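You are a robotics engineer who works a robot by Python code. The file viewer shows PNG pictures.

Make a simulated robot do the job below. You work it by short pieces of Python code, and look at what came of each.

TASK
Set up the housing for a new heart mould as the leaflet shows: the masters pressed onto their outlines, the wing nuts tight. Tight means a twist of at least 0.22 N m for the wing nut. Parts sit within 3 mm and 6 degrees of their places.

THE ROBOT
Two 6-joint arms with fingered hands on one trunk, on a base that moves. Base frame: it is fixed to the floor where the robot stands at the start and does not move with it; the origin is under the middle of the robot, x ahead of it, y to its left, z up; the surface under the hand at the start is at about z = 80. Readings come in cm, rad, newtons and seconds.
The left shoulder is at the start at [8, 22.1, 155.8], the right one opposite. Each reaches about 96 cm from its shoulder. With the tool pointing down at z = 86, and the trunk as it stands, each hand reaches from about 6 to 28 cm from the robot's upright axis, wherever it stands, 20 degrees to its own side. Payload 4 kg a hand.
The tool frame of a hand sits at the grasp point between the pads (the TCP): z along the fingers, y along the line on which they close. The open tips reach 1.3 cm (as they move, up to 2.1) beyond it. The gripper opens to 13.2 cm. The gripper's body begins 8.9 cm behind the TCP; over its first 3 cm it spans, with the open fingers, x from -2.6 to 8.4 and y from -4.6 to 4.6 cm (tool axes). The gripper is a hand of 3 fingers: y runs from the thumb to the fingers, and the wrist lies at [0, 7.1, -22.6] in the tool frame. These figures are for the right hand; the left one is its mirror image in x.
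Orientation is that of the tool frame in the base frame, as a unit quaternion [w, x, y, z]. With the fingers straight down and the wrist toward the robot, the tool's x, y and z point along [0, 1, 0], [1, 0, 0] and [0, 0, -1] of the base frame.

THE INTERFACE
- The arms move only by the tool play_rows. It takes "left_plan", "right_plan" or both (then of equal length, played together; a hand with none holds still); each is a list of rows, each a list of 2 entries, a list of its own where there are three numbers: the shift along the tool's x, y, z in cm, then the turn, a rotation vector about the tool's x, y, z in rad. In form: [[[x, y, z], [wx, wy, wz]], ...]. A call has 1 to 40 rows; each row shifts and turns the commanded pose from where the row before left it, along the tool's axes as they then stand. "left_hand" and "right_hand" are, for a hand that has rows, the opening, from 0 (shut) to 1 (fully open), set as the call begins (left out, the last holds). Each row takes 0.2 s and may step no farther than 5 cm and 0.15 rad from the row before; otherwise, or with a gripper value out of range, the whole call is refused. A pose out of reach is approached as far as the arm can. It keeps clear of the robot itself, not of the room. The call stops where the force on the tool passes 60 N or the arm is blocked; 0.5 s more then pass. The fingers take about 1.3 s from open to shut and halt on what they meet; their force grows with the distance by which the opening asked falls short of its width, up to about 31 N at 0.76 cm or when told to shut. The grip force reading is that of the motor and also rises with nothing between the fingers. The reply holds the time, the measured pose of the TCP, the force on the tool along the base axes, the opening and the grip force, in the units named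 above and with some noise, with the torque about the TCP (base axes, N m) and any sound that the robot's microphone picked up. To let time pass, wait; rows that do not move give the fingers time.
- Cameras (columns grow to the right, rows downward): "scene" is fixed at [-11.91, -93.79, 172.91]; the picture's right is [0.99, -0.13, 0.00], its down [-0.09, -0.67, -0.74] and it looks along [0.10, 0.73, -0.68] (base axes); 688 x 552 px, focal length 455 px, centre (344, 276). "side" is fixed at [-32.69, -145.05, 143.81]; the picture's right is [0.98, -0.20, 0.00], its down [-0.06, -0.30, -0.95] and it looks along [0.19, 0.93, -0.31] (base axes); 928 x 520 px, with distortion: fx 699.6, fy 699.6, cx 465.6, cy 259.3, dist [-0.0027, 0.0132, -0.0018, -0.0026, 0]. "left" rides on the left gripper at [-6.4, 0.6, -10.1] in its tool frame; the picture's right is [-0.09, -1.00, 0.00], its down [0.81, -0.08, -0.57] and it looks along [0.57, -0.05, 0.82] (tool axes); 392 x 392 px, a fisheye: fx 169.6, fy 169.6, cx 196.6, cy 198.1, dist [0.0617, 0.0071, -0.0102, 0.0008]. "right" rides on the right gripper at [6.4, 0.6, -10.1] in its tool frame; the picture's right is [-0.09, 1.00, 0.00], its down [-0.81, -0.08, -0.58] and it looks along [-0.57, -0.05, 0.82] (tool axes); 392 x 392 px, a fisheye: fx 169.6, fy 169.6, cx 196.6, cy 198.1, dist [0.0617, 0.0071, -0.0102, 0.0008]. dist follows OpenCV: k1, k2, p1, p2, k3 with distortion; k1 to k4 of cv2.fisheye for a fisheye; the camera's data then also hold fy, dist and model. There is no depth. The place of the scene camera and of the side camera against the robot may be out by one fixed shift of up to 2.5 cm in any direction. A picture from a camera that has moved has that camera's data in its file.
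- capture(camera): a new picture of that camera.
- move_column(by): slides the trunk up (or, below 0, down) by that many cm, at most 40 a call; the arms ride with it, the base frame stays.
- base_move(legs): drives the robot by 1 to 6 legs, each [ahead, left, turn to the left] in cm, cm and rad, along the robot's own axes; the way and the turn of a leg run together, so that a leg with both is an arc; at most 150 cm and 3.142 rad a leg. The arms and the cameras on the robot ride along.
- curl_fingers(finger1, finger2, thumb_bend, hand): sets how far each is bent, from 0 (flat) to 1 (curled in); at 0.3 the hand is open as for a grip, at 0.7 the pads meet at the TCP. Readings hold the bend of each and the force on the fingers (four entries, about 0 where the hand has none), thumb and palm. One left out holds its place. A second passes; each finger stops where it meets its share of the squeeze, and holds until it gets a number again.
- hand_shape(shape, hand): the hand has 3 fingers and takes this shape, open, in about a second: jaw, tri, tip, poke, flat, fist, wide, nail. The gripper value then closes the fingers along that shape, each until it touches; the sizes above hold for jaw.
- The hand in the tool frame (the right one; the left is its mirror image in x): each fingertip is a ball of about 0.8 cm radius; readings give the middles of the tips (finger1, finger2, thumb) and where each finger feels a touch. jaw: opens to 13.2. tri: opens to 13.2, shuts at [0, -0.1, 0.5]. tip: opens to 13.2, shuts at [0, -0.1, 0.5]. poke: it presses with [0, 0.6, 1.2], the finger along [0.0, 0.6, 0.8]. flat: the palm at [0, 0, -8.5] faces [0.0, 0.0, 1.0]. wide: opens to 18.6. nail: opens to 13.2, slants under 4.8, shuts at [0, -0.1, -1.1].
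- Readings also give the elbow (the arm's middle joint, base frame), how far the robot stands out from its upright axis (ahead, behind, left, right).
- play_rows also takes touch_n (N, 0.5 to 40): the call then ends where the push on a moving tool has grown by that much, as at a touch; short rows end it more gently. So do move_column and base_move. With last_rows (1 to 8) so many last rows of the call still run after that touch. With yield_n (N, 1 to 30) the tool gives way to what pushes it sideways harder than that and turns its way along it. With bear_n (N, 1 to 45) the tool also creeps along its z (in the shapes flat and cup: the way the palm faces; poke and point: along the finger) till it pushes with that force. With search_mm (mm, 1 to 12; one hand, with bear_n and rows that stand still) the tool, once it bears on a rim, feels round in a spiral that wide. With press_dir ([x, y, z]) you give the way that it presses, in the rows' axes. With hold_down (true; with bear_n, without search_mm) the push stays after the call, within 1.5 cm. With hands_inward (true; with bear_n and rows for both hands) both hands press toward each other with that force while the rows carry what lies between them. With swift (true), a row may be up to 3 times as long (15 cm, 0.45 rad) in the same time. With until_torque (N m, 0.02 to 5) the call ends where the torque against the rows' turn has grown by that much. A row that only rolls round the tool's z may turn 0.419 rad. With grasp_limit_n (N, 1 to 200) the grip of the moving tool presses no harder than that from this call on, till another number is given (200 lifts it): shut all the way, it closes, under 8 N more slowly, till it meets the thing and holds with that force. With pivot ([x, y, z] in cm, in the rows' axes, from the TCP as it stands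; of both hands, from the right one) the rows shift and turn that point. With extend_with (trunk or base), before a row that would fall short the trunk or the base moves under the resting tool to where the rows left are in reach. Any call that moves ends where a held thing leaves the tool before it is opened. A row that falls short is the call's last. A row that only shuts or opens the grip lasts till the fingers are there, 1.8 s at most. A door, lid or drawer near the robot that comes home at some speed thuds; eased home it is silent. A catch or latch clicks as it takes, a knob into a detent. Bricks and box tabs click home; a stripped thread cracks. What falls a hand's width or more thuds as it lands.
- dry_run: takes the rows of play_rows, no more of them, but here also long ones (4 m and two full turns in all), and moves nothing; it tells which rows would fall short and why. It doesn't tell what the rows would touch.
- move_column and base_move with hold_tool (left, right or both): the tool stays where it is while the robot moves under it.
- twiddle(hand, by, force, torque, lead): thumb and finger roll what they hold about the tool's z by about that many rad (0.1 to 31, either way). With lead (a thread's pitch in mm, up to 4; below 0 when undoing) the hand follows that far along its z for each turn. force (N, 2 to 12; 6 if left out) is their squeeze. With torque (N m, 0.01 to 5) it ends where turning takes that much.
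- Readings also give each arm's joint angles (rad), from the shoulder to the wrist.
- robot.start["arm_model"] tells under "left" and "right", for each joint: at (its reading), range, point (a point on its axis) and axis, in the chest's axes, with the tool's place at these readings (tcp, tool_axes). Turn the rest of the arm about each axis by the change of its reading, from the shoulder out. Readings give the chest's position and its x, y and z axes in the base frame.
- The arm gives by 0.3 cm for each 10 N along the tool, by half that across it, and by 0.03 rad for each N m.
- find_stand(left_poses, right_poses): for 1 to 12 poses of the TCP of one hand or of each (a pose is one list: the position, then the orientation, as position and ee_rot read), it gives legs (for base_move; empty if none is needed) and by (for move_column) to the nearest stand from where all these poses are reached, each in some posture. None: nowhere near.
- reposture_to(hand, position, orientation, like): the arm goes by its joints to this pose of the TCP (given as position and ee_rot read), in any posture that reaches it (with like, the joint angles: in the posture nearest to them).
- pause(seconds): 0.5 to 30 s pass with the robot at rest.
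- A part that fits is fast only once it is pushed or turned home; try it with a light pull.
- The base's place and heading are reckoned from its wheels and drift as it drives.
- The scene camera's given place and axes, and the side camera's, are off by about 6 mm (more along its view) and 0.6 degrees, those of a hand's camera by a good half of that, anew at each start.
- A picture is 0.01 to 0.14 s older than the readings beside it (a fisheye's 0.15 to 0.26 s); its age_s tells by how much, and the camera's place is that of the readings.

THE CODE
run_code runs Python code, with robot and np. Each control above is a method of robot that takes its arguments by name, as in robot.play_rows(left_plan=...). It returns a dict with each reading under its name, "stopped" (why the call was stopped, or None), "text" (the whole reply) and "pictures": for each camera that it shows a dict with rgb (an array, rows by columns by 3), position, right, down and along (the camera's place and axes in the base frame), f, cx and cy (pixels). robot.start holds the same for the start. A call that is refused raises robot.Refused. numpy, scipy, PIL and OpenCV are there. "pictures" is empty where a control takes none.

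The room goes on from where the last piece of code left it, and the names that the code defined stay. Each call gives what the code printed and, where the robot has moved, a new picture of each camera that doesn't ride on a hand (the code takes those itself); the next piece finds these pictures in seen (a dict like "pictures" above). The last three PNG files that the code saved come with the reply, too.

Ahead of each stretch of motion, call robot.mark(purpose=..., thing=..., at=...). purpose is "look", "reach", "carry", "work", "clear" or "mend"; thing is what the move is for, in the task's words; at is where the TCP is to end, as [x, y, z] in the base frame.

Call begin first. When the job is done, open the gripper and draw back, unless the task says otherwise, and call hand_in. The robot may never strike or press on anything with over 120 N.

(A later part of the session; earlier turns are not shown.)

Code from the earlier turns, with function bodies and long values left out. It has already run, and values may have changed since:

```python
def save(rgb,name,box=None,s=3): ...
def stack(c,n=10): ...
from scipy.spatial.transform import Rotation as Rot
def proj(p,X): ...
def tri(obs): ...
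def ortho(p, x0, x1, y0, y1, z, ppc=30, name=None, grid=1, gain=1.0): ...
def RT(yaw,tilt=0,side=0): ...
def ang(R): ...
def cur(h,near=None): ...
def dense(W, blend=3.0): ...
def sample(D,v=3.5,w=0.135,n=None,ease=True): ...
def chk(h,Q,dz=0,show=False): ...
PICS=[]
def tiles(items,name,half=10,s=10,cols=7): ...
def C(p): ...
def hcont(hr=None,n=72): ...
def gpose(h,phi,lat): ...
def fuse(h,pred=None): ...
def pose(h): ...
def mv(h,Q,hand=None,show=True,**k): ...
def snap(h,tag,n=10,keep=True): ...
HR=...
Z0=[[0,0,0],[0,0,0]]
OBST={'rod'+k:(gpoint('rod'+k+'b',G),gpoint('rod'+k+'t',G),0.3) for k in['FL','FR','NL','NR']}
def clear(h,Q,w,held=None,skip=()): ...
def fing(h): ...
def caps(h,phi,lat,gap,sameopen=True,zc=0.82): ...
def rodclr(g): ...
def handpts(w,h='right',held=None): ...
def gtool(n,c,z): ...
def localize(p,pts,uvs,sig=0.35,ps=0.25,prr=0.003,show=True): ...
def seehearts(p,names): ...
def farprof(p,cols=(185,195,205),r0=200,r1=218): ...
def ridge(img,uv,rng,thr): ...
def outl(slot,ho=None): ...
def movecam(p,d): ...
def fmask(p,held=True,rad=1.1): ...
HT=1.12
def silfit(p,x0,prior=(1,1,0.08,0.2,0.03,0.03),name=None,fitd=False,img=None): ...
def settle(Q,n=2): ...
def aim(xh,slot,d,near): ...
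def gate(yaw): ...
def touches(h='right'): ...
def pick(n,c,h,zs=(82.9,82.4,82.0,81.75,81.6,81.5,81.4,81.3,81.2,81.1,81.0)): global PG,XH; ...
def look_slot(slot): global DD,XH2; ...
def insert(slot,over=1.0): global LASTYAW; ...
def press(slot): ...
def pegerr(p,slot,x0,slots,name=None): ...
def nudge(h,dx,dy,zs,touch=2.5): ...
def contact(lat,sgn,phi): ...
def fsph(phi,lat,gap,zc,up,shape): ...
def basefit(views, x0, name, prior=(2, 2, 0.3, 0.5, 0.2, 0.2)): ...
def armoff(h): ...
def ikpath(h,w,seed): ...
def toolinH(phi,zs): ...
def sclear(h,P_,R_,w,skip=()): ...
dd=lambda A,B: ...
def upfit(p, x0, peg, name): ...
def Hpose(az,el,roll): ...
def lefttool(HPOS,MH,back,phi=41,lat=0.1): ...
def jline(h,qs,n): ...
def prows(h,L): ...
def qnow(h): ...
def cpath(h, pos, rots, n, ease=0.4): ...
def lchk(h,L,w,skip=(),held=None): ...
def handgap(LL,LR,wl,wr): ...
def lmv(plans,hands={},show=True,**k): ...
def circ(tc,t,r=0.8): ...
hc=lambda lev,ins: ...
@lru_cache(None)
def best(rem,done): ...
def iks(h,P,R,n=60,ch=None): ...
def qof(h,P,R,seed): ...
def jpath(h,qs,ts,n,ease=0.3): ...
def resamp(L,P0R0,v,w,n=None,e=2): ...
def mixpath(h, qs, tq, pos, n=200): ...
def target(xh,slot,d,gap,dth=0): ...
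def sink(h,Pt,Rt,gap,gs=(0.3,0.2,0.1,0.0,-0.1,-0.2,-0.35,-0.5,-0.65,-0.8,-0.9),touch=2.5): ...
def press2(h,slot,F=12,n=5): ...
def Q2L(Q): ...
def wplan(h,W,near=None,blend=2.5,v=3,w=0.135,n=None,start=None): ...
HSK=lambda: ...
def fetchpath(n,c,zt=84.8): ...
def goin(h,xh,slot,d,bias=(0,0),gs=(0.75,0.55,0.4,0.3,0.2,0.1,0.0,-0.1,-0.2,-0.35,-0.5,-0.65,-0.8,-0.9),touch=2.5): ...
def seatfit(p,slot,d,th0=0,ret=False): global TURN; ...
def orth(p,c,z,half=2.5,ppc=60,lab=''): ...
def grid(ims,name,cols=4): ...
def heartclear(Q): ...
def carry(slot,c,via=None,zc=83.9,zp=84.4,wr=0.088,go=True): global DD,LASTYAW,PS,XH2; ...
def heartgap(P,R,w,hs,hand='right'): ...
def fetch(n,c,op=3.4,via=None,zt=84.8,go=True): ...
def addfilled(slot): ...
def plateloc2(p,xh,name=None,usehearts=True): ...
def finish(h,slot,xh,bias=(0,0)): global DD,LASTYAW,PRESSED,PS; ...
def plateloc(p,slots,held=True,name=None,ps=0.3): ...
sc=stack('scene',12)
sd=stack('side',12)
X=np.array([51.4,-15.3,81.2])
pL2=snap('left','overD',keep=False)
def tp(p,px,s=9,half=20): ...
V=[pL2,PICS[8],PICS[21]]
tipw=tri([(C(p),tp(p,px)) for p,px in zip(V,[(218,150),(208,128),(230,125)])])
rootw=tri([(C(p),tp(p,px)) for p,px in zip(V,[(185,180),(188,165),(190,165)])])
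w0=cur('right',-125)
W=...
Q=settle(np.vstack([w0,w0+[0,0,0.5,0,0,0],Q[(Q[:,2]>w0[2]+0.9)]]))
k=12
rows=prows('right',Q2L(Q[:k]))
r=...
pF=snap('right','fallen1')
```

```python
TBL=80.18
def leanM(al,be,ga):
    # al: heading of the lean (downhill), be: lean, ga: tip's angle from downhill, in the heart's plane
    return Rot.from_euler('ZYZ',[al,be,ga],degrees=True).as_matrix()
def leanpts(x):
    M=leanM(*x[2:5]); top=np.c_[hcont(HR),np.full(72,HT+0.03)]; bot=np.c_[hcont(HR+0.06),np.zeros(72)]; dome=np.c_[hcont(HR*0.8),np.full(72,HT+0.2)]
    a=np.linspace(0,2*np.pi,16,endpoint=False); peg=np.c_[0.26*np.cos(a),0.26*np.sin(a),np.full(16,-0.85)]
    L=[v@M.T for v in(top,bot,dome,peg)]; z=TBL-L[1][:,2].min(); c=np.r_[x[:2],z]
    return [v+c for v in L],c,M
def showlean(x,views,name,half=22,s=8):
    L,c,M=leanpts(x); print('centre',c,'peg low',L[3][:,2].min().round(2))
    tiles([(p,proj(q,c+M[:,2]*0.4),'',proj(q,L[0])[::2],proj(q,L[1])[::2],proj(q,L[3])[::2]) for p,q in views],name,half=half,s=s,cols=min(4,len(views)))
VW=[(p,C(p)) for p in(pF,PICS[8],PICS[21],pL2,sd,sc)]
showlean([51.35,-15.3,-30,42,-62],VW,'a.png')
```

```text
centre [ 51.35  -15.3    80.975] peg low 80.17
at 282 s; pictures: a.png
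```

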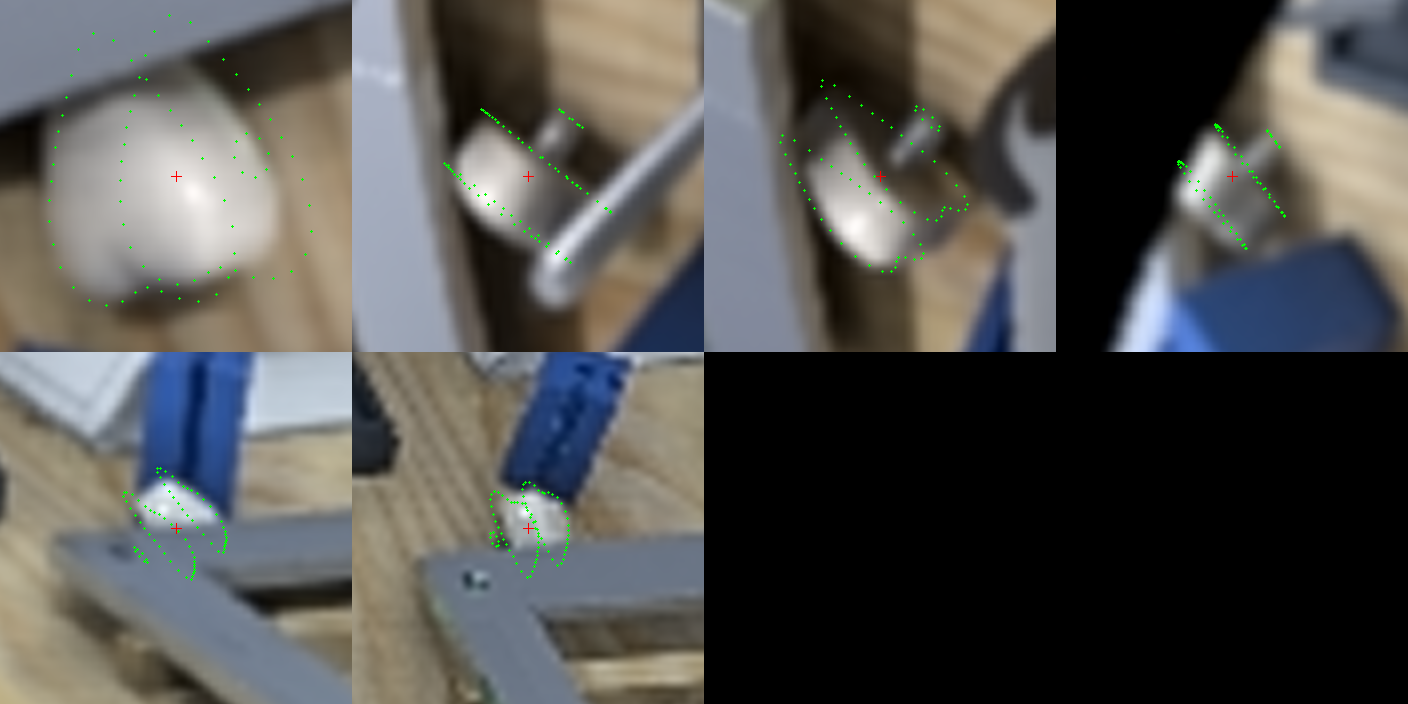

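```python
def boxd(X,c,hx,hy,z0,z1,rot=-0.023):
    v=X[:,:2]-c; cs,sn=np.cos(rot),np.sin(rot); u=np.c_[v[:,0]*cs+v[:,1]*sn,-v[:,0]*sn+v[:,1]*cs,X[:,2]-(z0+z1)/2]
    q=np.abs(u)-[hx,hy,(z1-z0)/2]; return np.linalg.norm(np.maximum(q,0),axis=1)+np.minimum(q.max(1),0)
FC=np.array([56.0,-26.7]); PC=np.array([38.6,-0.7])
BOX={'plate':(PC,10.2,10.2,80,82.05),'tray':(np.array([33.76,-27.29]),7.5,7.5,80,81.62),'tab':(np.array([38.3,-12.2]),1.1,1.4,80,80.9),
     'frN':(FC+[-8.25,0.19],1.5,9.75,81.3,82.25),'frF':(FC+[8.25,-0.19],1.5,9.75,81.3,82.25),'frL':(FC+[0.19,8.25],9.75,1.5,81.3,82.25),'frR':(FC+[-0.19,-8.25],9.75,1.5,81.3,82.25),'rails':(FC,10,5,80,81.4)}
def envgap(h,P,R,w,skip=(),held=None,lim=2.0):
    H=handpts(w,h,held); X=H[:,:3]@R.T+P; res={'table':(X[:,2]-H[:,3]).min()-TBL}
    for n,b in BOX.items():
        if n not in skip: res[n]=(boxd(X,*b)-H[:,3]).min()
    for n,(a,b,r) in OBST.items():
        if n in skip: continue
        t=np.clip((X-a)@(b-a)/((b-a)@(b-a)),0,1); res[n]=(np.linalg.norm(X-a-t[:,None]*(b-a),axis=1)-H[:,3]-r).min()
    return {k:round(float(v),1) for k,v in res.items() if v<lim}
def leangrip(x,phi,lat,dl=10,hb=0.9):
    L,c,M=leanpts(x); g=gpose(np.zeros(3),phi,lat); Rh=M@RT(g[2]); mid=c+M@np.r_[g[:2],hb]
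    ax=np.array([-np.sin(np.radians(x[2])),np.cos(np.radians(x[2])),0]); R=Rot.from_rotvec(-np.radians(dl)*ax).as_matrix()@Rh
    return mid+R[:,2]*1.13,R
off=armoff('right')
for al in(-30,-60,-90,-120,180,120,60,0):
    x=[43,-15.7,al,42,-62]; P_,R_=leangrip(x,-45,0.2,dl=8,hb=0.8)
    print(al,P_.round(1),ang(R_).round(0),envgap('right',P_,R_,3.3))
    for dz in(0,-10): print('    ',dz,iks('right',P_,R_,n=25,ch=off+[0,0,dz]))
```

```text
-30 [ 43.1 -15.7  80.5] [-134.    9.  -33.] {'table': -0.0, 'plate': 1.0, 'tray': -0.4, 'frN': 1.9, 'frL': 1.9, 'pA': 0.9}
     0 [(array([ 0.116,  0.674, -0.117, -2.107,  0.897, -1.474]), -0.15), (array([ 0.116,  0.361,  0.539, -2.288,  1.1  , -1.144]), 0.5), (array([ 0.116,  0.361,  0.538,  0.854, -1.1  ,  1.997]), 0.5), (array([ 0.116,  0.673, -0.117,  1.034, -0.897,  1.667]), -0.15)]
     -10 [(array([ 0.116,  0.134,  1.212, -2.394,  1.413, -0.808]), 0.47), (array([ 0.116,  0.134,  1.212,  0.748, -1.413,  2.333]), 0.59)]
-60 [ 43.1 -15.7  80.5] [-164.    9.  -33.] {'table': -0.0, 'tray': 0.2, 'frN': -0.3, 'frL': -0.3}
     0 [(array([ 0.182,  0.109,  0.912, -2.243,  0.884, -0.748]), 0.62), (array([ 0.182,  0.109,  0.911,  0.899, -0.884,  2.393]), 0.61)]
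     -10 [(array([ 0.181, -0.041,  1.417, -2.408,  1.129, -0.443]), 0.45), (array([ 0.182, -0.041,  1.417,  0.733, -1.129,  2.698]), 0.3)]
-90 [ 43.1 -15.8  80.5] [166.   9. -33.] {'table': -0.0, 'tab': 1.6, 'frN': -1.2, 'frL': -1.2, 'rails': 1.5}
     0 [(array([ 0.157, -0.084,  1.136, -2.358,  0.543, -0.235]), 0.5), (array([ 0.158, -0.084,  1.136,  0.784, -0.543,  2.906]), 0.1)]
     -10 [(array([ 0.157, -0.215,  1.586, -2.607,  0.798,  0.08 ]), 0.26), (array([ 0.157, -0.215,  1.586,  0.534, -0.798, -3.061]), -0.06)]
-120 [ 43.  -15.8  80.5] [136.   9. -33.] {'table': -0.0, 'plate': 1.6, 'tab': 0.5, 'frN': -0.1, 'frL': 0.3, 'rails': 0.5}
     0 [(array([-0.016, -0.212,  1.255,  2.881,  0.324,  1.257]), -0.02), (array([-0.015, -0.212,  1.256, -0.26 , -0.324, -1.885]), 0.94)]
     -10 [(array([-0.016, -0.341,  1.687,  3.   ,  0.62 ,  1.125]), -0.14), (array([-0.015, -0.341,  1.687, -0.142, -0.62 , -2.017]), 0.81)]
180 [ 42.9 -15.8  80.5] [ 76.   9. -33.] {'table': -0.0, 'plate': -0.7, 'tray': -0.4, 'tab': 1.8}
     0 [(array([-0.507, -0.116,  1.168,  2.361,  1.252,  2.912]), 0.09), (array([-0.507, -0.116,  1.168, -0.781, -1.252, -0.23 ]), 0.75)]
     -10 [(array([-0.507, -0.246,  1.613,  2.406,  1.481,  2.691]), 0.31), (array([-0.506, -0.246,  1.613, -0.736, -1.481, -0.451]), 0.53)]
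120 [ 42.9 -15.7  80.5] [ 16.   9. -33.] {'table': -0.0, 'plate': 0.3, 'tab': 1.2, 'frN': 1.0, 'frL': 1.0, 'rodFR': -0.3, 'hMR': 1.0}
     0 [(array([-0.505,  0.302,  0.635,  2.854,  1.627, -2.572]), 0.01), (array([-0.504,  0.707, -0.214, -0.309, -1.201,  0.701]), -0.25), (array([-0.505,  0.707, -0.213,  2.833,  1.202, -2.441]), -0.25), (array([-0.504,  0.302,  0.636, -0.288, -1.627,  0.57 ]), 0.38)]
     -10 [(array([-0.504,  0.101,  1.254,  2.821,  2.025, -2.7  ]), -0.02), (array([-0.504,  0.101,  1.254, -0.321, -2.025,  0.441]), -0.02)]
60 [ 43.  -15.6  80.5] [-44.   9. -33.] {'table': -0.0, 'plate': -0.6, 'tab': 0.9, 'frN': -1.1, 'frL': -1.1, 'rodFR': -3.0, 'hMR': 1.5}
     0 []
     -10 [(array([-0.269,  0.35 ,  0.909, -2.873,  1.952, -1.837]), -0.01), (array([-0.268,  0.35 ,  0.909,  0.269, -1.952,  1.304]), 0.06)]
0 [ 43.1 -15.6  80.5] [-104.    9.  -33.] {'table': -0.0, 'plate': -0.6, 'tray': 1.0, 'frN': 1.1, 'frL': 1.3, 'rails': 1.4, 'rodFR': -0.5}
     0 []
     -10 [(array([ 0.004,  0.278,  1.017, -2.48 ,  1.636, -1.145]), 0.37), (array([ 0.004,  0.278,  1.016,  0.662, -1.636,  1.997]), 0.37)]
at 282 s; pictures: none, as the robot has not moved
```

```python
BOX['plate']=(PC,10.05,10.05,80,82.05)
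xs=[41,42,43,44,45,46,47]; ys=[-14,-15,-16,-17,-18]
for al in(0,-30,-60,-90,-120,-150):
    print('lean',al)
    for x_ in xs:
        row=[]
        for y_ in ys:
            best=-9
            for phi in(-38,-45,-52):
                P_,R_=leangrip([x_,y_,al,42,-62],phi,0.2,dl=8,hb=0.8); e=envgap('right',P_,R_,3.3); e.pop('table',0); best=max(best,min(list(e.values())+[2]))
            row.append(best)
        print('  ',x_,row)
ortho(C(pF),36,56,-24,-8,81.62,ppc=50,name='a.png');
```

```text
lean 0
   41 [-1.0, -0.6, -0.1, 0.1, -0.1]
   42 [-1.2, -1.1, -0.5, -0.0, 0.2]
   43 [-1.0, -0.9, -0.4, 0.1, 0.3]
   44 [-1.0, -0.7, -0.3, 0.1, 0.6]
   45 [-1.0, -0.9, -0.3, -0.2, -0.3]
   46 [-1.1, -1.1, -1.1, -1.2, -1.2]
   47 [-1.3, -1.3, -1.3, -1.3, -1.3]
lean -30
   41 [-0.1, 0.2, -0.4, -0.9, -1.1]
   42 [-0.1, 0.2, -0.4, -0.9, -0.9]
   43 [-0.0, 0.2, -0.3, -0.3, -0.3]
   44 [-0.1, 0.4, 0.4, 0.4, -0.3]
   45 [-0.4, -0.6, -0.6, -0.2, -0.3]
   46 [-1.3, -1.5, -1.5, -0.6, -0.3]
   47 [-2.0, -2.4, -1.6, -0.7, -0.7]
lean -60
   41 [0.9, 0.3, -0.5, -0.8, -1.1]
   42 [0.9, 0.3, -0.5, -1.0, -1.1]
   43 [1.3, 0.3, -0.5, -1.0, -1.2]
   44 [0.7, 0.4, -0.5, -1.0, -1.2]
   45 [0.5, 0.4, -0.4, -0.9, -1.2]
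   46 [0.5, 0.4, 0.0, -0.9, -1.2]
   47 [0.3, 0.4, 0.1, -0.9, -1.2]
lean -90
   41 [-0.1, -0.1, -0.1, -0.1, -0.4]
   42 [-0.5, -0.6, -0.6, -0.6, -0.7]
   43 [-0.4, -1.0, -1.0, -1.0, -1.0]
   44 [-0.4, -1.0, -1.2, -1.2, -1.2]
   45 [-0.4, -1.0, -1.2, -1.2, -1.2]
   46 [-0.4, -1.0, -1.2, -1.0, -1.0]
   47 [-0.4, -1.0, -1.2, -1.0, -0.5]
lean -120
   41 [-0.4, 0.1, 0.8, 0.7, 0.5]
   42 [-0.4, 0.1, 0.7, 0.8, 0.8]
   43 [0.1, 0.0, 0.0, -0.0, -0.0]
   44 [-0.7, -0.7, -0.8, -0.8, -0.8]
   45 [-1.2, -1.2, -1.2, -1.2, -1.2]
   46 [-1.2, -1.2, -1.2, -1.2, -1.2]
   47 [-1.2, -1.2, -1.2, -1.2, -1.2]
lean -150
   41 [-0.7, -0.5, -0.6, -0.9, -0.9]
   42 [-0.7, -0.3, -0.4, -0.0, 0.0]
   43 [-0.7, -0.1, 0.3, 0.4, 0.6]
   44 [-0.7, -0.0, 0.8, 1.0, 1.2]
   45 [-0.7, -0.1, 0.6, 0.8, 0.6]
   46 [-0.8, -0.3, -0.1, -0.2, -0.4]
   47 [-1.0, -1.0, -1.0, -1.0, -1.0]
at 282 s; pictures: a.png
```

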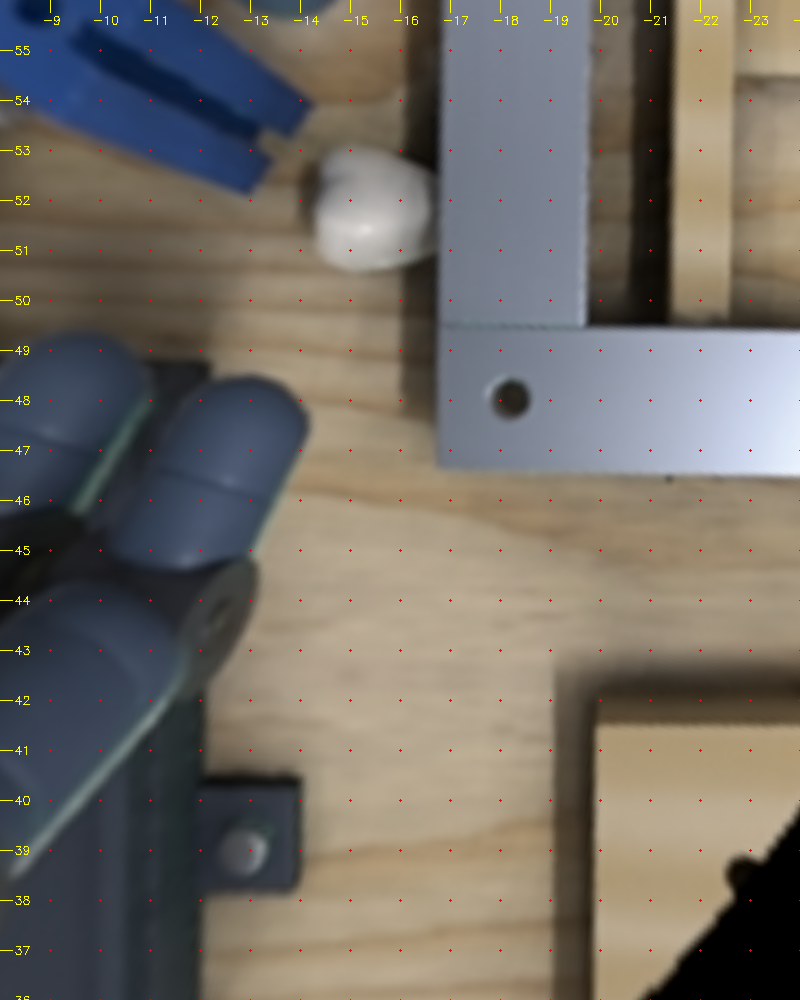

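```python
PCORN=None
th=np.array([54.25,-15.62]); R_=RT(168); T0=th-(R_@np.array([0.03,-3.16,-1.27]))[:2]; print(T0)
Qd=np.array([[T0[0],T0[1],z,168,0,0] for z in(84.3,83.4,82.6,81.9,81.3,80.8,80.45,80.27)])
for q in Qd[[3,5,-1]]: print(envgap('right',q[:3],RT(*q[3:]),4.56))
robot.mark(purpose='mend',thing='dropped heart master',at=[47.3,-14.6,80.27])
r=mv('right',Qd,touch_n=2.0); fing('right')
if r['stopped'] is None:
    Qd=settle(np.array([[T0[0]-s,T0[1]+s*0.07,80.27,168,0,0] for s in(0.3,0.7,1.2,1.7,2.2,2.7,3.2,3.5)]))
    r=mv('right',Qd,touch_n=3.0); fing('right')
pF=snap('right','fallen2'); save(pF['rgb'],'r.png',box=(110,110,290,270),s=5)
ortho(C(pF),42,56,-20,-10,81.2,ppc=70,name='a.png');
```

```text
[ 51.165 -14.934]
{'plate': 1.5, 'frN': 0.7, 'frL': 0.7, 'pA': 1.0}
{'table': 0.9, 'plate': 1.0, 'frN': 0.5, 'frL': 0.4, 'pA': 1.0}
{'table': 0.4, 'plate': 0.8, 'frN': 0.5, 'frL': 0.3, 'pA': 1.0}
t=284.2 stopped=None
 right [ 51.192 -14.872  80.247 168.021  -0.074   0.078] F=[0.4 0.7 0.3] T=[-0.01 -0.03 -0.01] w=4.56 gf=0.1
 ff [0.0, 0.0, 0.0, 0.0, 0.0, 0.1] tips [[1.23, 3.06, -1.07], [-1.25, 3.12, -1.02], [0.03, -3.16, -1.27]] [] []
t=286.3 stopped=None
 right [ 47.571 -14.696  80.297 168.044  -0.052   0.086] F=[-0.6  0.3 -0.2] T=[-0.04  0.01 -0.04] w=4.58 gf=0.0
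 ff [0.0, 0.0, 0.0, 0.0, 0.0, 0.1] tips [[1.23, 3.06, -1.07], [-1.25, 3.12, -1.02], [0.03, -3.16, -1.27]] [] []
at 286 s; pictures: scene, side, r.png, a.png
```

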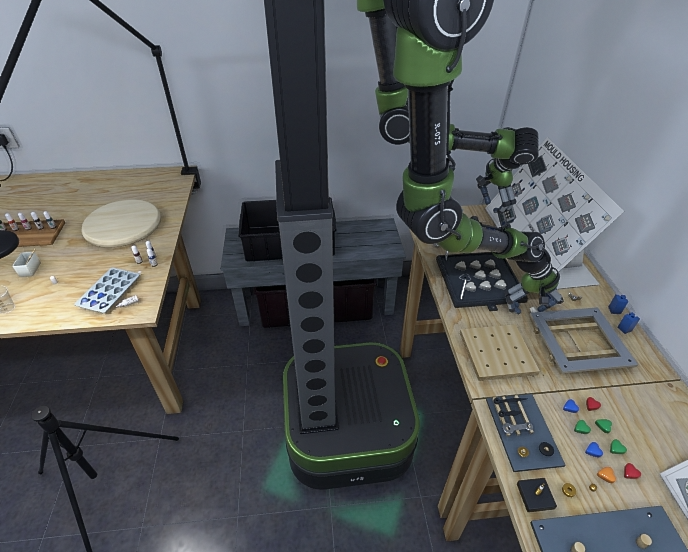

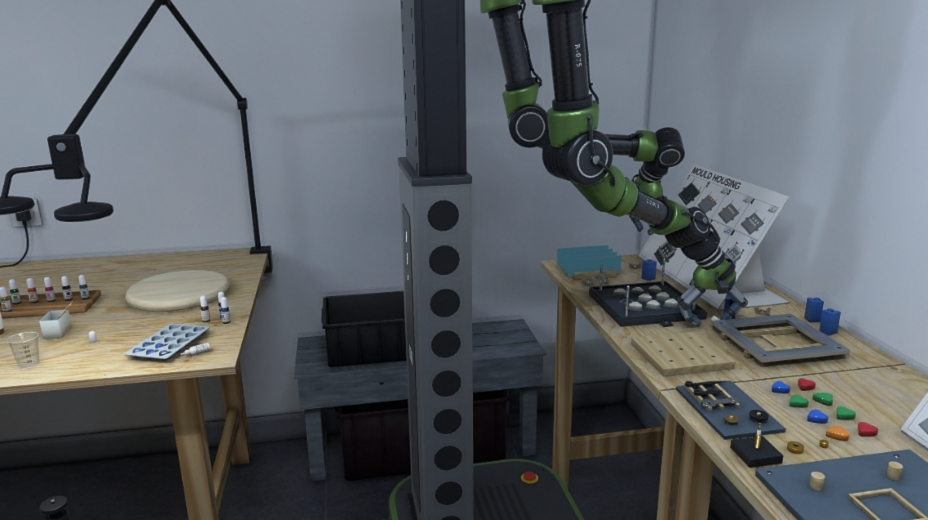

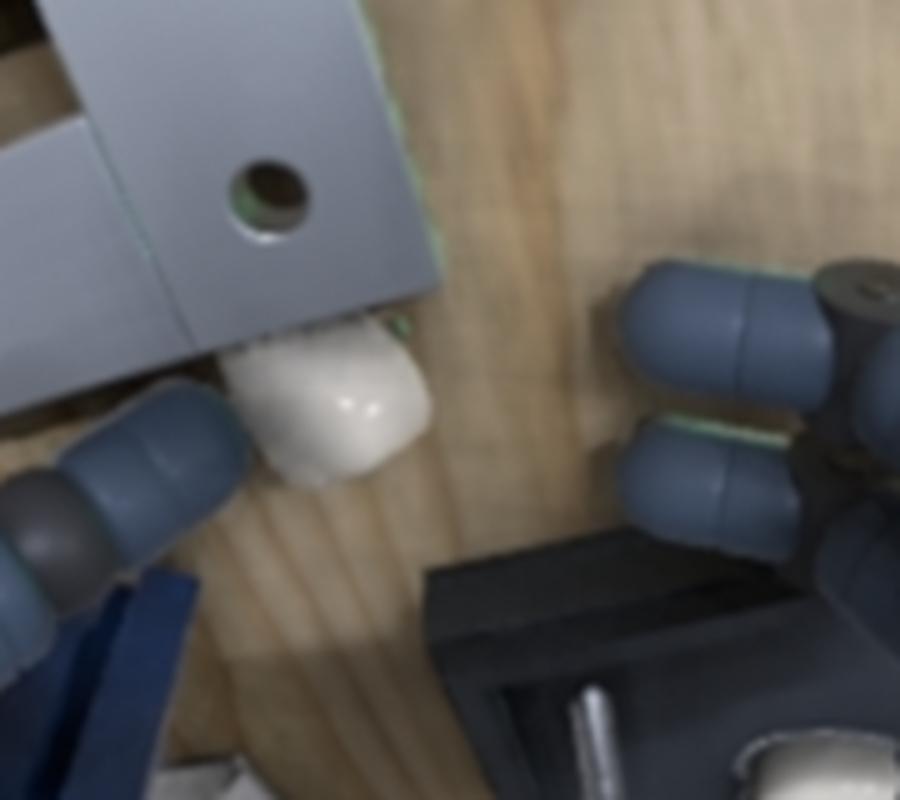

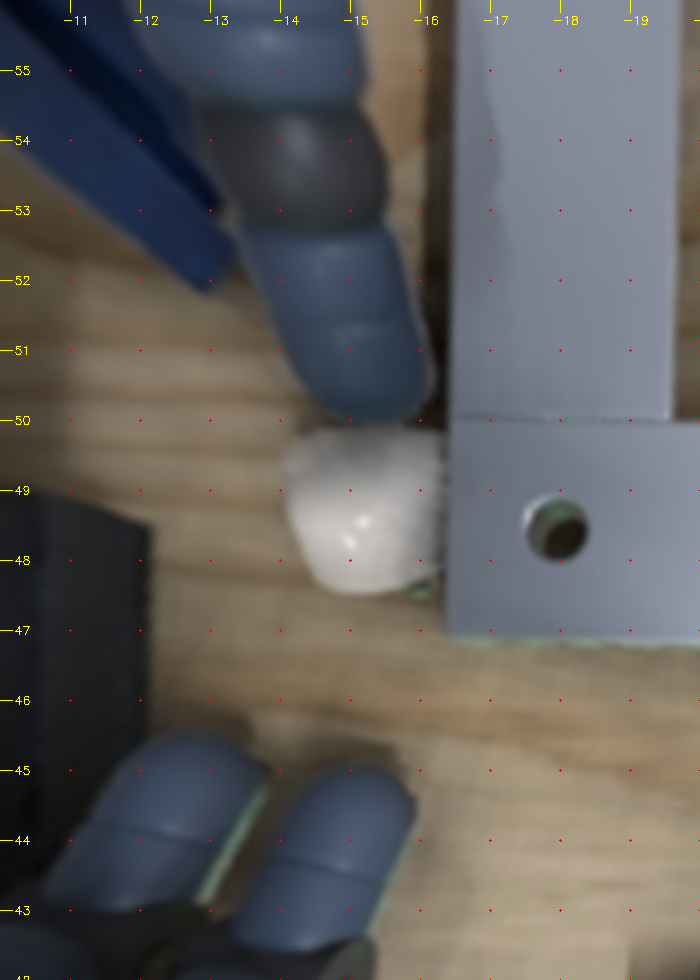

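```python
VW=[(pF,C(pF))]
showlean([48.35,-15.65,20,42,-62],VW,'a.png',half=28,s=10)
xs=[32,34,36,38,40,42,43,44,45]; ys=[-13.5,-14.5,-15.5,-16.5,-17.5]
for al in(30,60,90,120,150,180,210,240,270,300,330):
    out=[]
    for x_ in xs:
        for y_ in ys:
            for phi in(-40,-50):
                P_,R_=leangrip([x_,y_,al,42,-62],phi,0.2,dl=8,hb=0.8); e=envgap('right',P_,R_,3.3); e.pop('table',0); out.append((min(list(e.values())+[2]),x_,y_,phi))
    out.sort(reverse=True); print(al,out[:5])
```

```text
centre [ 48.35  -15.65   80.975] peg low 80.17
30 [(-0.1, 40, -17.5, -40), (-0.3, 40, -17.5, -50), (-0.5, 38, -16.5, -40), (-0.5, 36, -16.5, -40), (-0.5, 34, -16.5, -40)]
60 [(0.2, 36, -17.5, -40), (0.1, 36, -16.5, -40), (0.1, 34, -17.5, -40), (0.1, 32, -17.5, -40), (-0.1, 36, -17.5, -50)]
90 [(1.1, 38, -17.5, -40), (1.0, 38, -16.5, -40), (0.9, 38, -17.5, -50), (0.9, 36, -17.5, -40), (0.8, 40, -17.5, -40)]
120 [(1.4, 40, -17.5, -50), (1.3, 40, -17.5, -40), (1.2, 40, -16.5, -50), (0.9, 42, -16.5, -50), (0.7, 42, -17.5, -50)]
150 [(0.4, 42, -16.5, -50), (0.3, 44, -16.5, -50), (0.3, 43, -16.5, -50), (0.2, 34, -16.5, -50), (0.2, 32, -16.5, -50)]
180 [(0.4, 45, -17.5, -40), (-0.1, 45, -16.5, -40), (-0.2, 44, -17.5, -40), (-0.3, 45, -16.5, -50), (-0.3, 45, -17.5, -50)]
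210 [(0.9, 44, -16.5, -50), (0.9, 44, -17.5, -50), (0.8, 45, -16.5, -50), (0.7, 44, -17.5, -40), (0.6, 45, -17.5, -50)]
240 [(0.7, 42, -16.5, -50), (0.7, 42, -17.5, -50), (0.6, 42, -16.5, -40), (0.6, 42, -17.5, -40), (0.4, 42, -15.5, -40)]
270 [(1.5, 32, -14.5, -40), (1.4, 38, -15.5, -40), (1.4, 32, -13.5, -40), (1.3, 34, -14.5, -40), (1.2, 38, -14.5, -40)]
300 [(1.2, 43, -13.5, -50), (0.9, 43, -13.5, -40), (0.9, 42, -13.5, -50), (0.9, 32, -14.5, -50), (0.8, 43, -14.5, -40)]
330 [(0.4, 44, -16.5, -40), (0.3, 43, -14.5, -50), (0.3, 40, -14.5, -50), (0.3, 38, -14.5, -50), (0.3, 32, -14.5, -50)]
at 286 s; pictures: a.png
```

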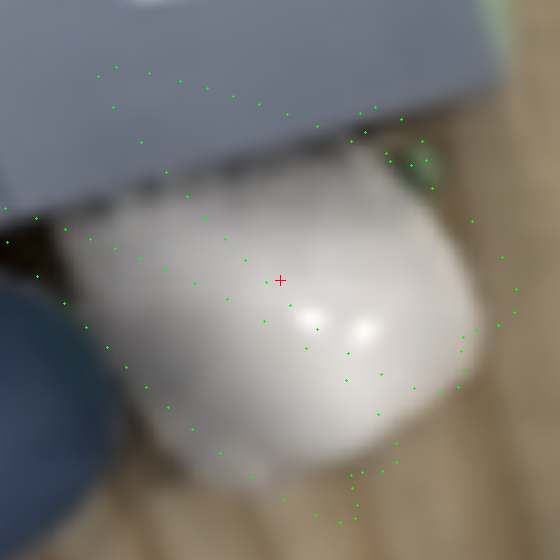

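```python
T0=pose('right')[0][:2].copy()
Qd=settle(np.array([[T0[0]-s,T0[1]-min(s,1.5)*0.17,80.28,168+min(s,2)*1.0,0,0] for s in(0.3,0.7,1.2,1.7,2.2,2.7,3.2,3.5)]))
for q in Qd[[1,3,5,-1]]: print(envgap('right',q[:3],RT(*q[3:]),4.56))
robot.mark(purpose='mend',thing='dropped heart master',at=Qd[-1,:3].tolist())
r=mv('right',Qd,touch_n=3.0); fing('right')
pF=snap('right','fallen3'); save(pF['rgb'],'r.png',box=(110,110,290,270),s=5)
ortho(C(pF),38,52,-21,-11,81.2,ppc=70,name='a.png');
```

```text
{'table': 0.4, 'plate': 0.9, 'tab': 2.0, 'frN': 0.7, 'frL': 0.3, 'rodFR': 1.9, 'pA': 1.3}
{'table': 0.4, 'plate': 1.1, 'tab': 1.2, 'frN': 0.3, 'frL': 0.2, 'pA': 1.6}
{'table': 0.4, 'plate': 1.1, 'tab': 0.6, 'frN': 0.2, 'frL': 0.2, 'pA': 2.0}
{'table': 0.4, 'plate': 1.2, 'tab': 0.3, 'frN': 0.2, 'frL': 0.2}
t=288.6 stopped=None
 right [ 44.067 -14.939  80.248 169.871  -0.03   -0.214] F=[-0.9  0.   0. ] T=[-0.05  0.01  0.  ] w=4.59 gf=0.1
 ff [0.0, 0.0, 0.1, 0.1, 0.0, 0.0] tips [[1.23, 3.06, -1.07], [-1.25, 3.12, -1.02], [0.03, -3.16, -1.27]] [] []
at 289 s; pictures: scene, side, r.png, a.png
```

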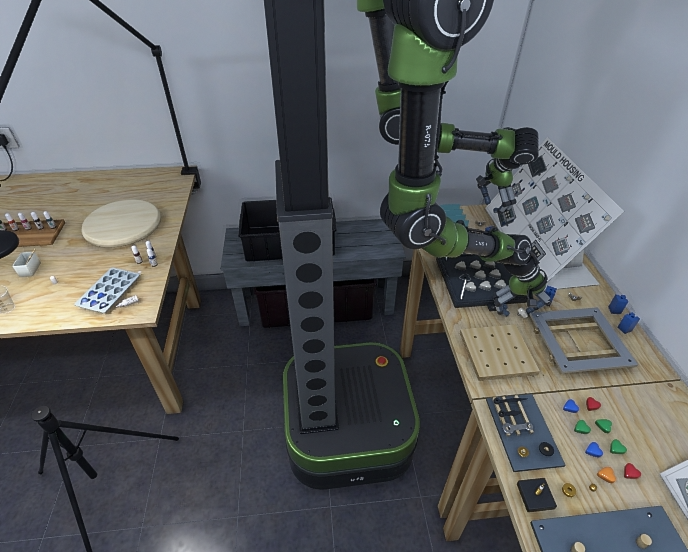

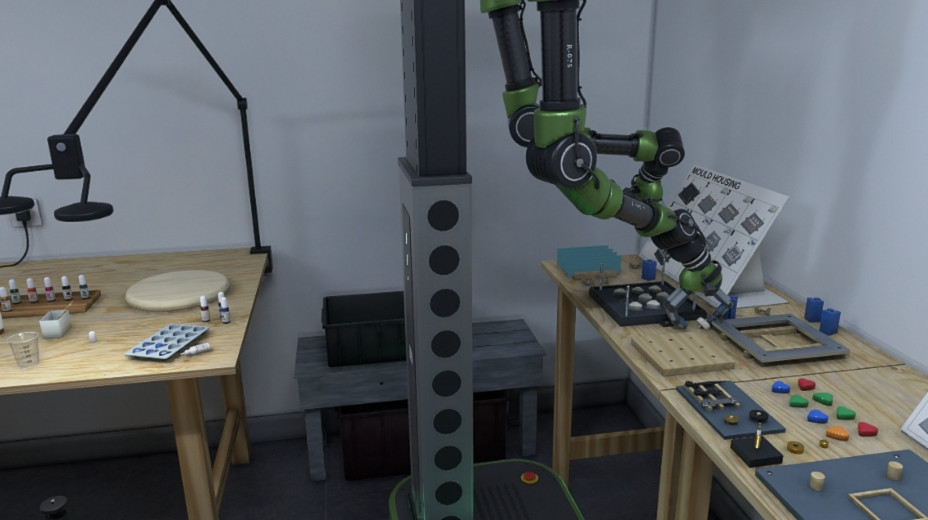

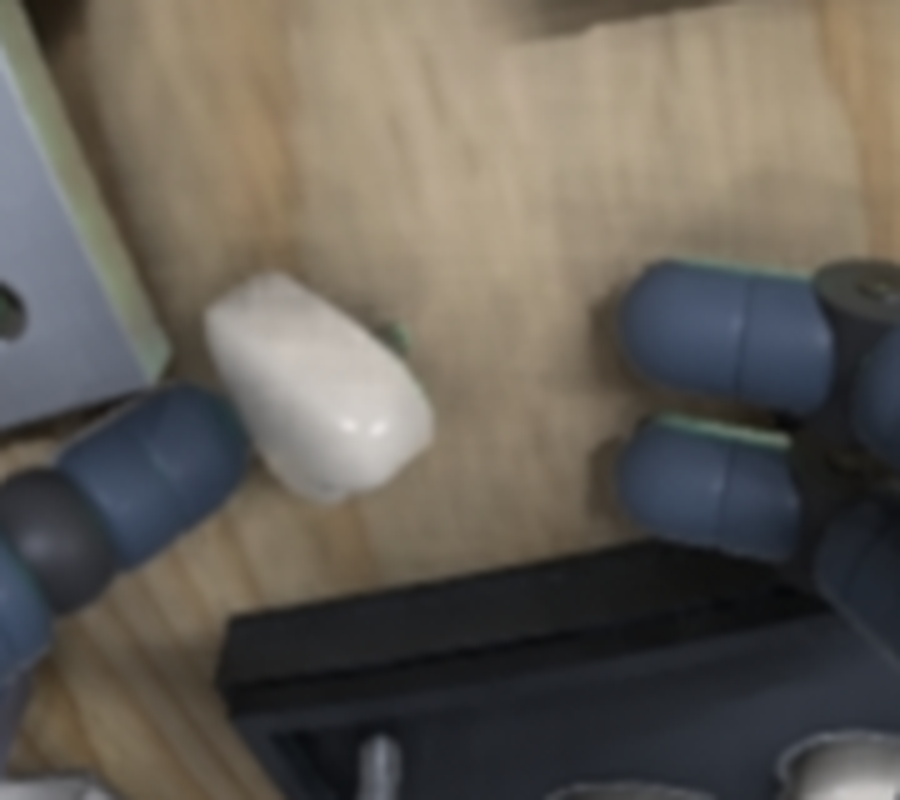

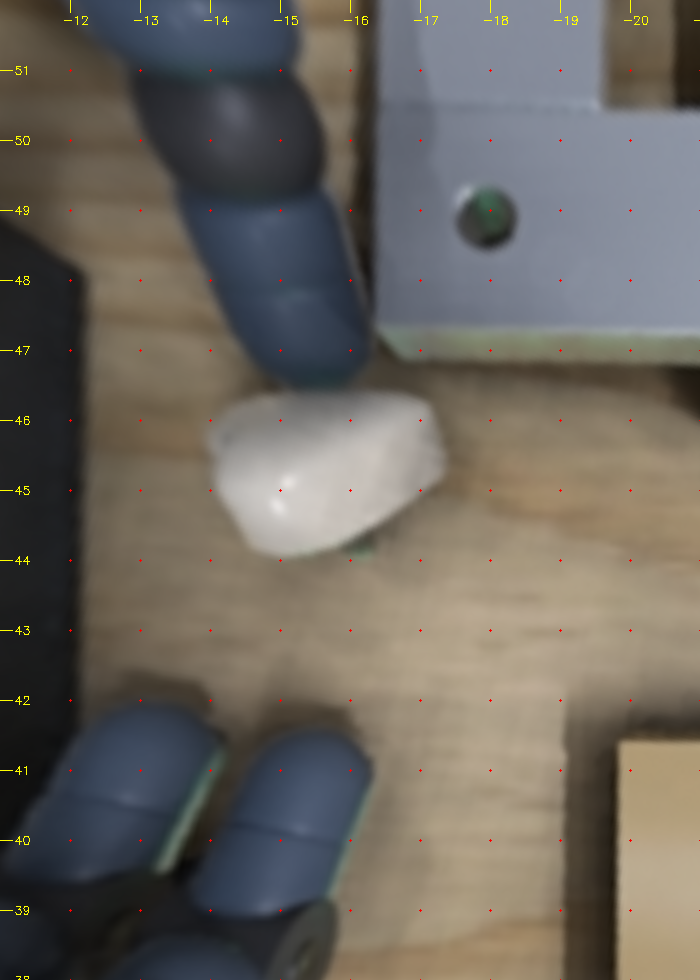

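```python
w0=cur('right',170)
Qd=np.array([w0+(np.array([43.3,-15.68,80.25,178,0,0])-w0)*s for s in(0.2,0.5,0.8,1)]); print(chk('right',Qd))
for q in Qd: print(envgap('right',q[:3],RT(*q[3:]),4.56))
robot.mark(purpose='mend',thing='dropped heart master',at=Qd[-1,:3].tolist())
r=mv('right',settle(Qd,1),touch_n=3.0)
pF=snap('right','fallen4',keep=False); save(pF['rgb'],'a.png',box=(110,110,290,270),s=5)
if r['stopped'] is None:
    r=mv('right',[Z0]*3,hand=0,grasp_limit_n=4); fing('right')
pF=snap('right','fallen5',keep=False); save(pF['rgb'],'r.png',box=(110,110,290,270),s=5)
```

```text
n=4 bad=[] margins=[1.595 1.037 1.2   2.346 1.452 0.394] end=[-0.235 -0.115  1.261 -0.366 -0.498 -2.608]
{'table': 0.4, 'plate': 1.4, 'tab': 0.2, 'frN': 0.2, 'frL': 0.2}
{'table': 0.4, 'plate': 1.9, 'tab': 0.1, 'frN': 0.1, 'frL': 0.1}
{'table': 0.4, 'tab': 0.1, 'frN': 0.1, 'frL': 0.1}
{'table': 0.4, 'tab': 0.2, 'frN': 0.0, 'frL': 0.0}
t=290.0 stopped=None
 right [ 43.342 -15.721  80.241 178.12    0.189  -0.125] F=[-0.1 -0.6 -0.1] T=[-0.01 -0.01  0.  ] w=4.59 gf=0.1
t=292.0 stopped=None
 right [ 43.367 -15.736  80.23  178.113   0.25   -0.208] F=[-0.4  0.1 -0.2] T=[ 0.01 -0.02  0.02] w=1.52 gf=4.6
 ff [1.6, 1.5, 0.0, 0.0, 3.3, 0.1] tips [[1.2, 1.54, -1.15], [-1.2, 1.5, -1.11], [0.02, -1.72, -1.19]] ['right_touch: [[0.76, 1.0, -1.23], [-0.84, 1.01, -1.3], [0.02, -1.0, -1.03]]'] []
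at 292 s; pictures: scene, side, a.png, r.png
```

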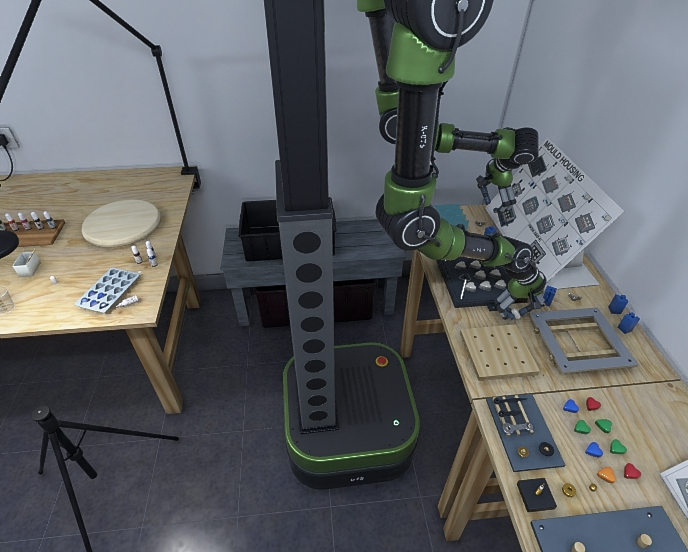

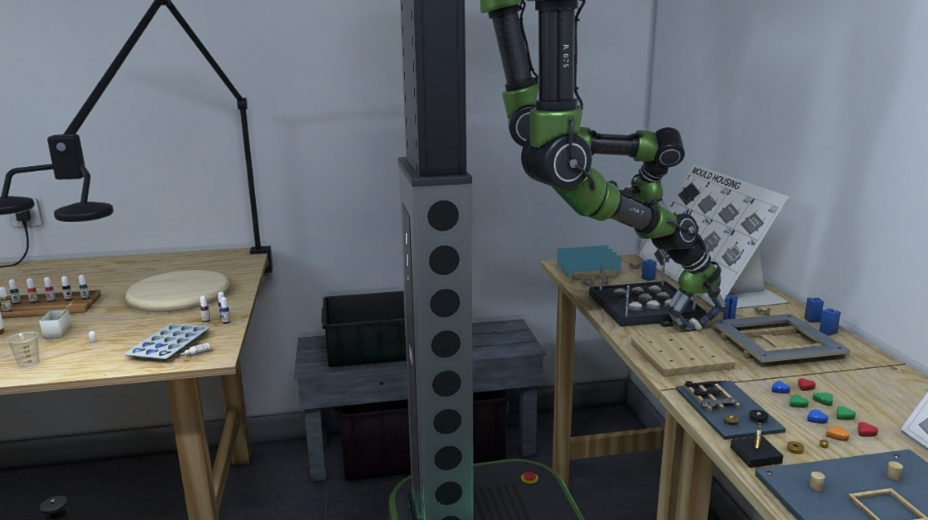

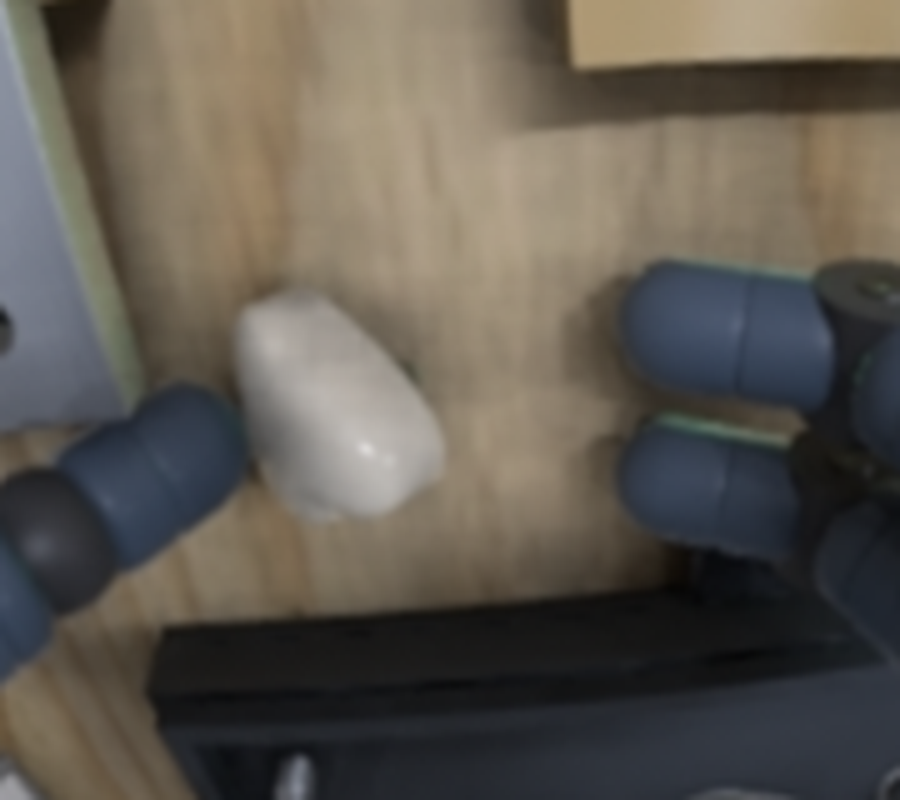

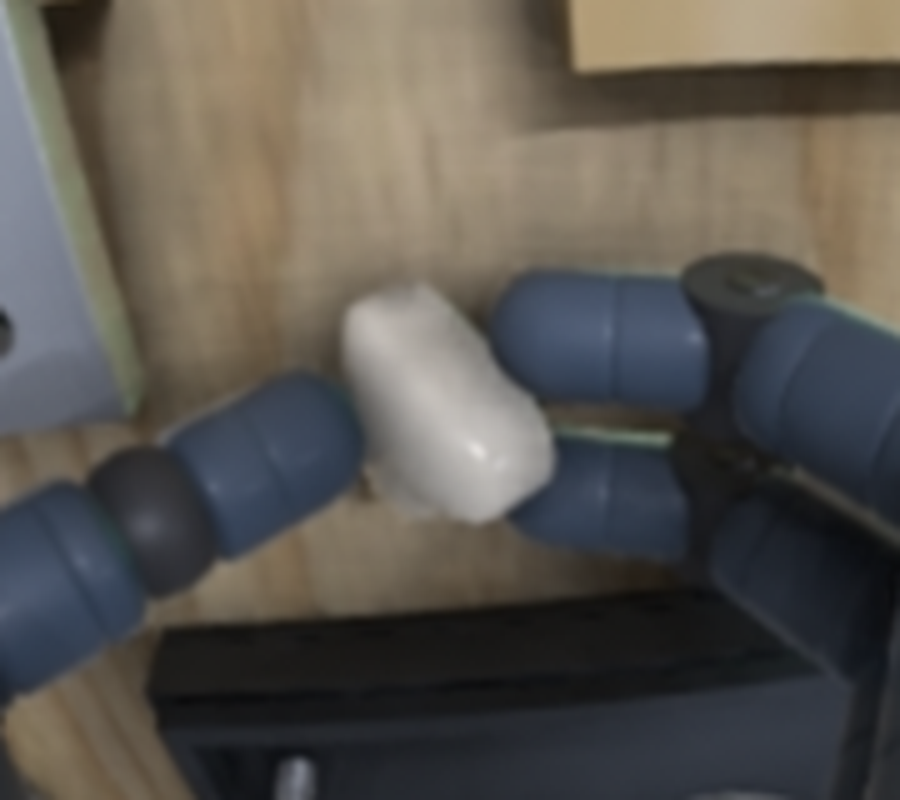

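```python
w0=cur('right',178)
W=[np.r_[w0[:2],82.3,178,0,0],[40,-20,82.4,145,0,0],[36.1,-25.0,82.3,60,0,0]]
Q=sample(dense([w0+[0,0,1.0,0,0,0]]+W,blend=0.8),v=1.2,w=0.09); Q=np.vstack([w0+[0,0,0.25,0,0,0],w0+[0,0,0.6,0,0,0],w0+[0,0,1.0,0,0,0],Q,[[36.1,-25,z,60,0,0] for z in(82.05,81.85,81.74)]])
print(chk('right',Q),clear('right',Q,1.5,[[0,0,-1.2,1.3]],skip=HSK()))
robot.mark(purpose='mend',thing='dropped heart master',at=Q[-1,:3].tolist())
r=mv('right',Q[:7]); fing('right')
if all(t is not None for t in touches()):
    r=mv('right',settle(Q[7:],1)); fing('right')
pF=snap('right','fallen6',keep=False); save(pF['rgb'],'r.png',box=(110,110,290,270),s=5)
```

```text
n=31 bad=[] margins=[1.621 0.954 1.156 2.108 0.348 0.348] end=[-0.104 -0.063  1.257 -0.549 -1.644 -0.857] {'rodFR': 3.4, 'pA': 3.2, 'lowz': 80.1}
t=293.9 stopped=None
 right [ 41.952 -17.568  82.313 164.38   -0.042   0.02 ] F=[-0.4 -0.5 -0.1] T=[ 0.    0.01 -0.04] w=1.52 gf=4.2
 ff [1.7, 1.6, 0.0, 0.0, 3.3, 0.0] tips [[1.2, 1.54, -1.15], [-1.2, 1.5, -1.11], [0.02, -1.72, -1.19]] ['right_touch: [[0.74, 1.02, -1.35], [-0.88, 1.04, -1.28], [-0.01, -0.94, -1.04]]'] []
t=299.2 stopped=None
 right [ 36.071 -24.951  81.708  59.931  -0.097  -0.051] F=[ 0.  -0.2  0.4] T=[-0.02 -0.02  0.01] w=1.52 gf=3.7
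 ff [1.7, 1.5, 0.1, 0.0, 3.7, 0.0] tips [[1.2, 1.54, -1.15], [-1.2, 1.5, -1.11], [0.0, -1.61, -1.19]] ['right_touch: [[0.8, 1.0, -1.31], [-0.86, 1.05, -1.34], [0.02, -0.95, -0.99]]'] []
at 299 s; pictures: scene, side, r.png
```

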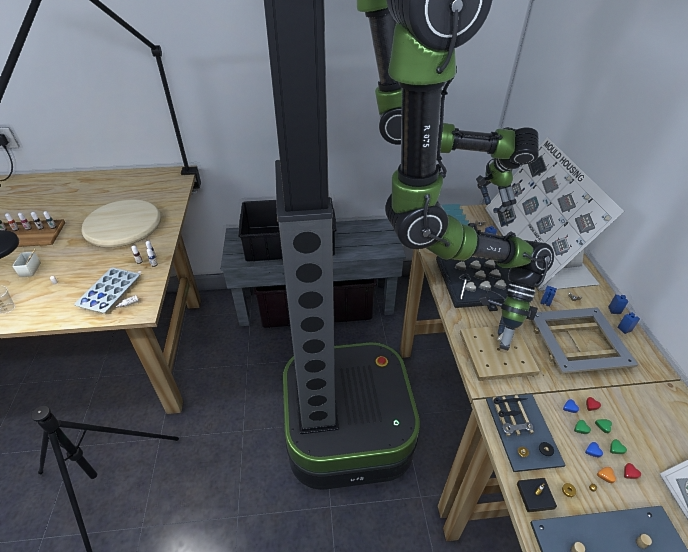

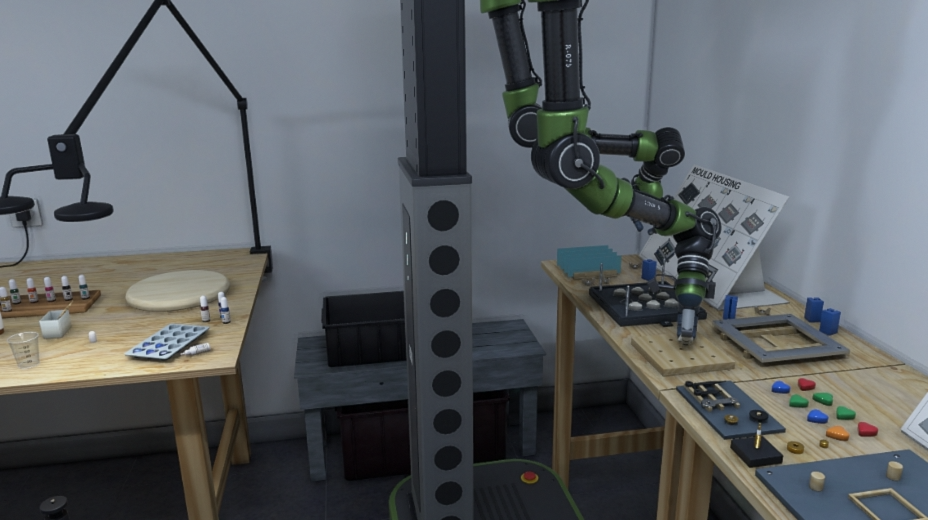

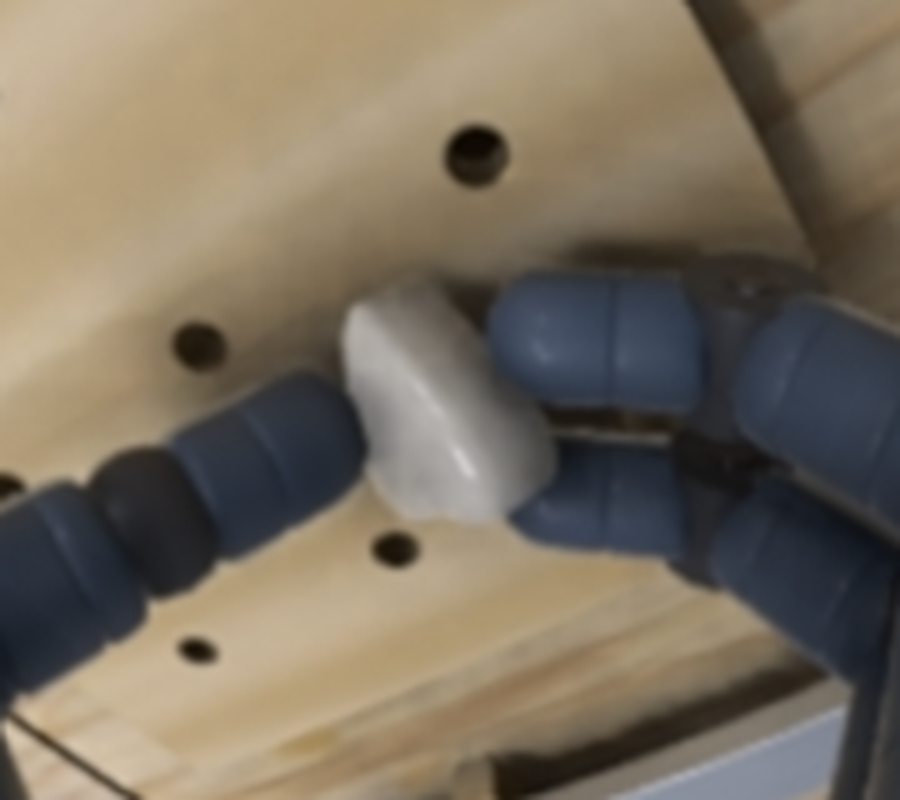

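```python
r=mv('right',[[[0,0,0.03],[0,0,0]],Z0,Z0,Z0],hand=3.4/13.2); fing('right')
pF1=snap('right','fallen7'); TBL=81.62
sc=stack('scene',12); sd=stack('side',12); sc['tag']='scene'; sd['tag']='side'
xl=[36.28,-24.6,-122,43,-62]
showlean(xl,[(pF1,C(pF1))],'a.png',half=35,s=12); save(pF1['rgb'],'r.png',box=(150,140,250,240),s=9)
```

```text
t=301.0 stopped=None
 right [ 36.052 -24.957  81.67   59.907  -0.14   -0.065] F=[-0.2  0.   0.1] T=[ 0.    0.   -0.02] w=3.33 gf=0.0
 ff [0.0, 0.0, 0.0, 0.0, 0.0, 0.0] tips [[1.25, 2.56, -1.12], [-1.19, 2.54, -1.09], [0.03, -2.62, -1.19]] [] []
centre [ 36.28 -24.6   82.43] peg low 81.63
at 301 s; pictures: scene, side, a.png, r.png
```

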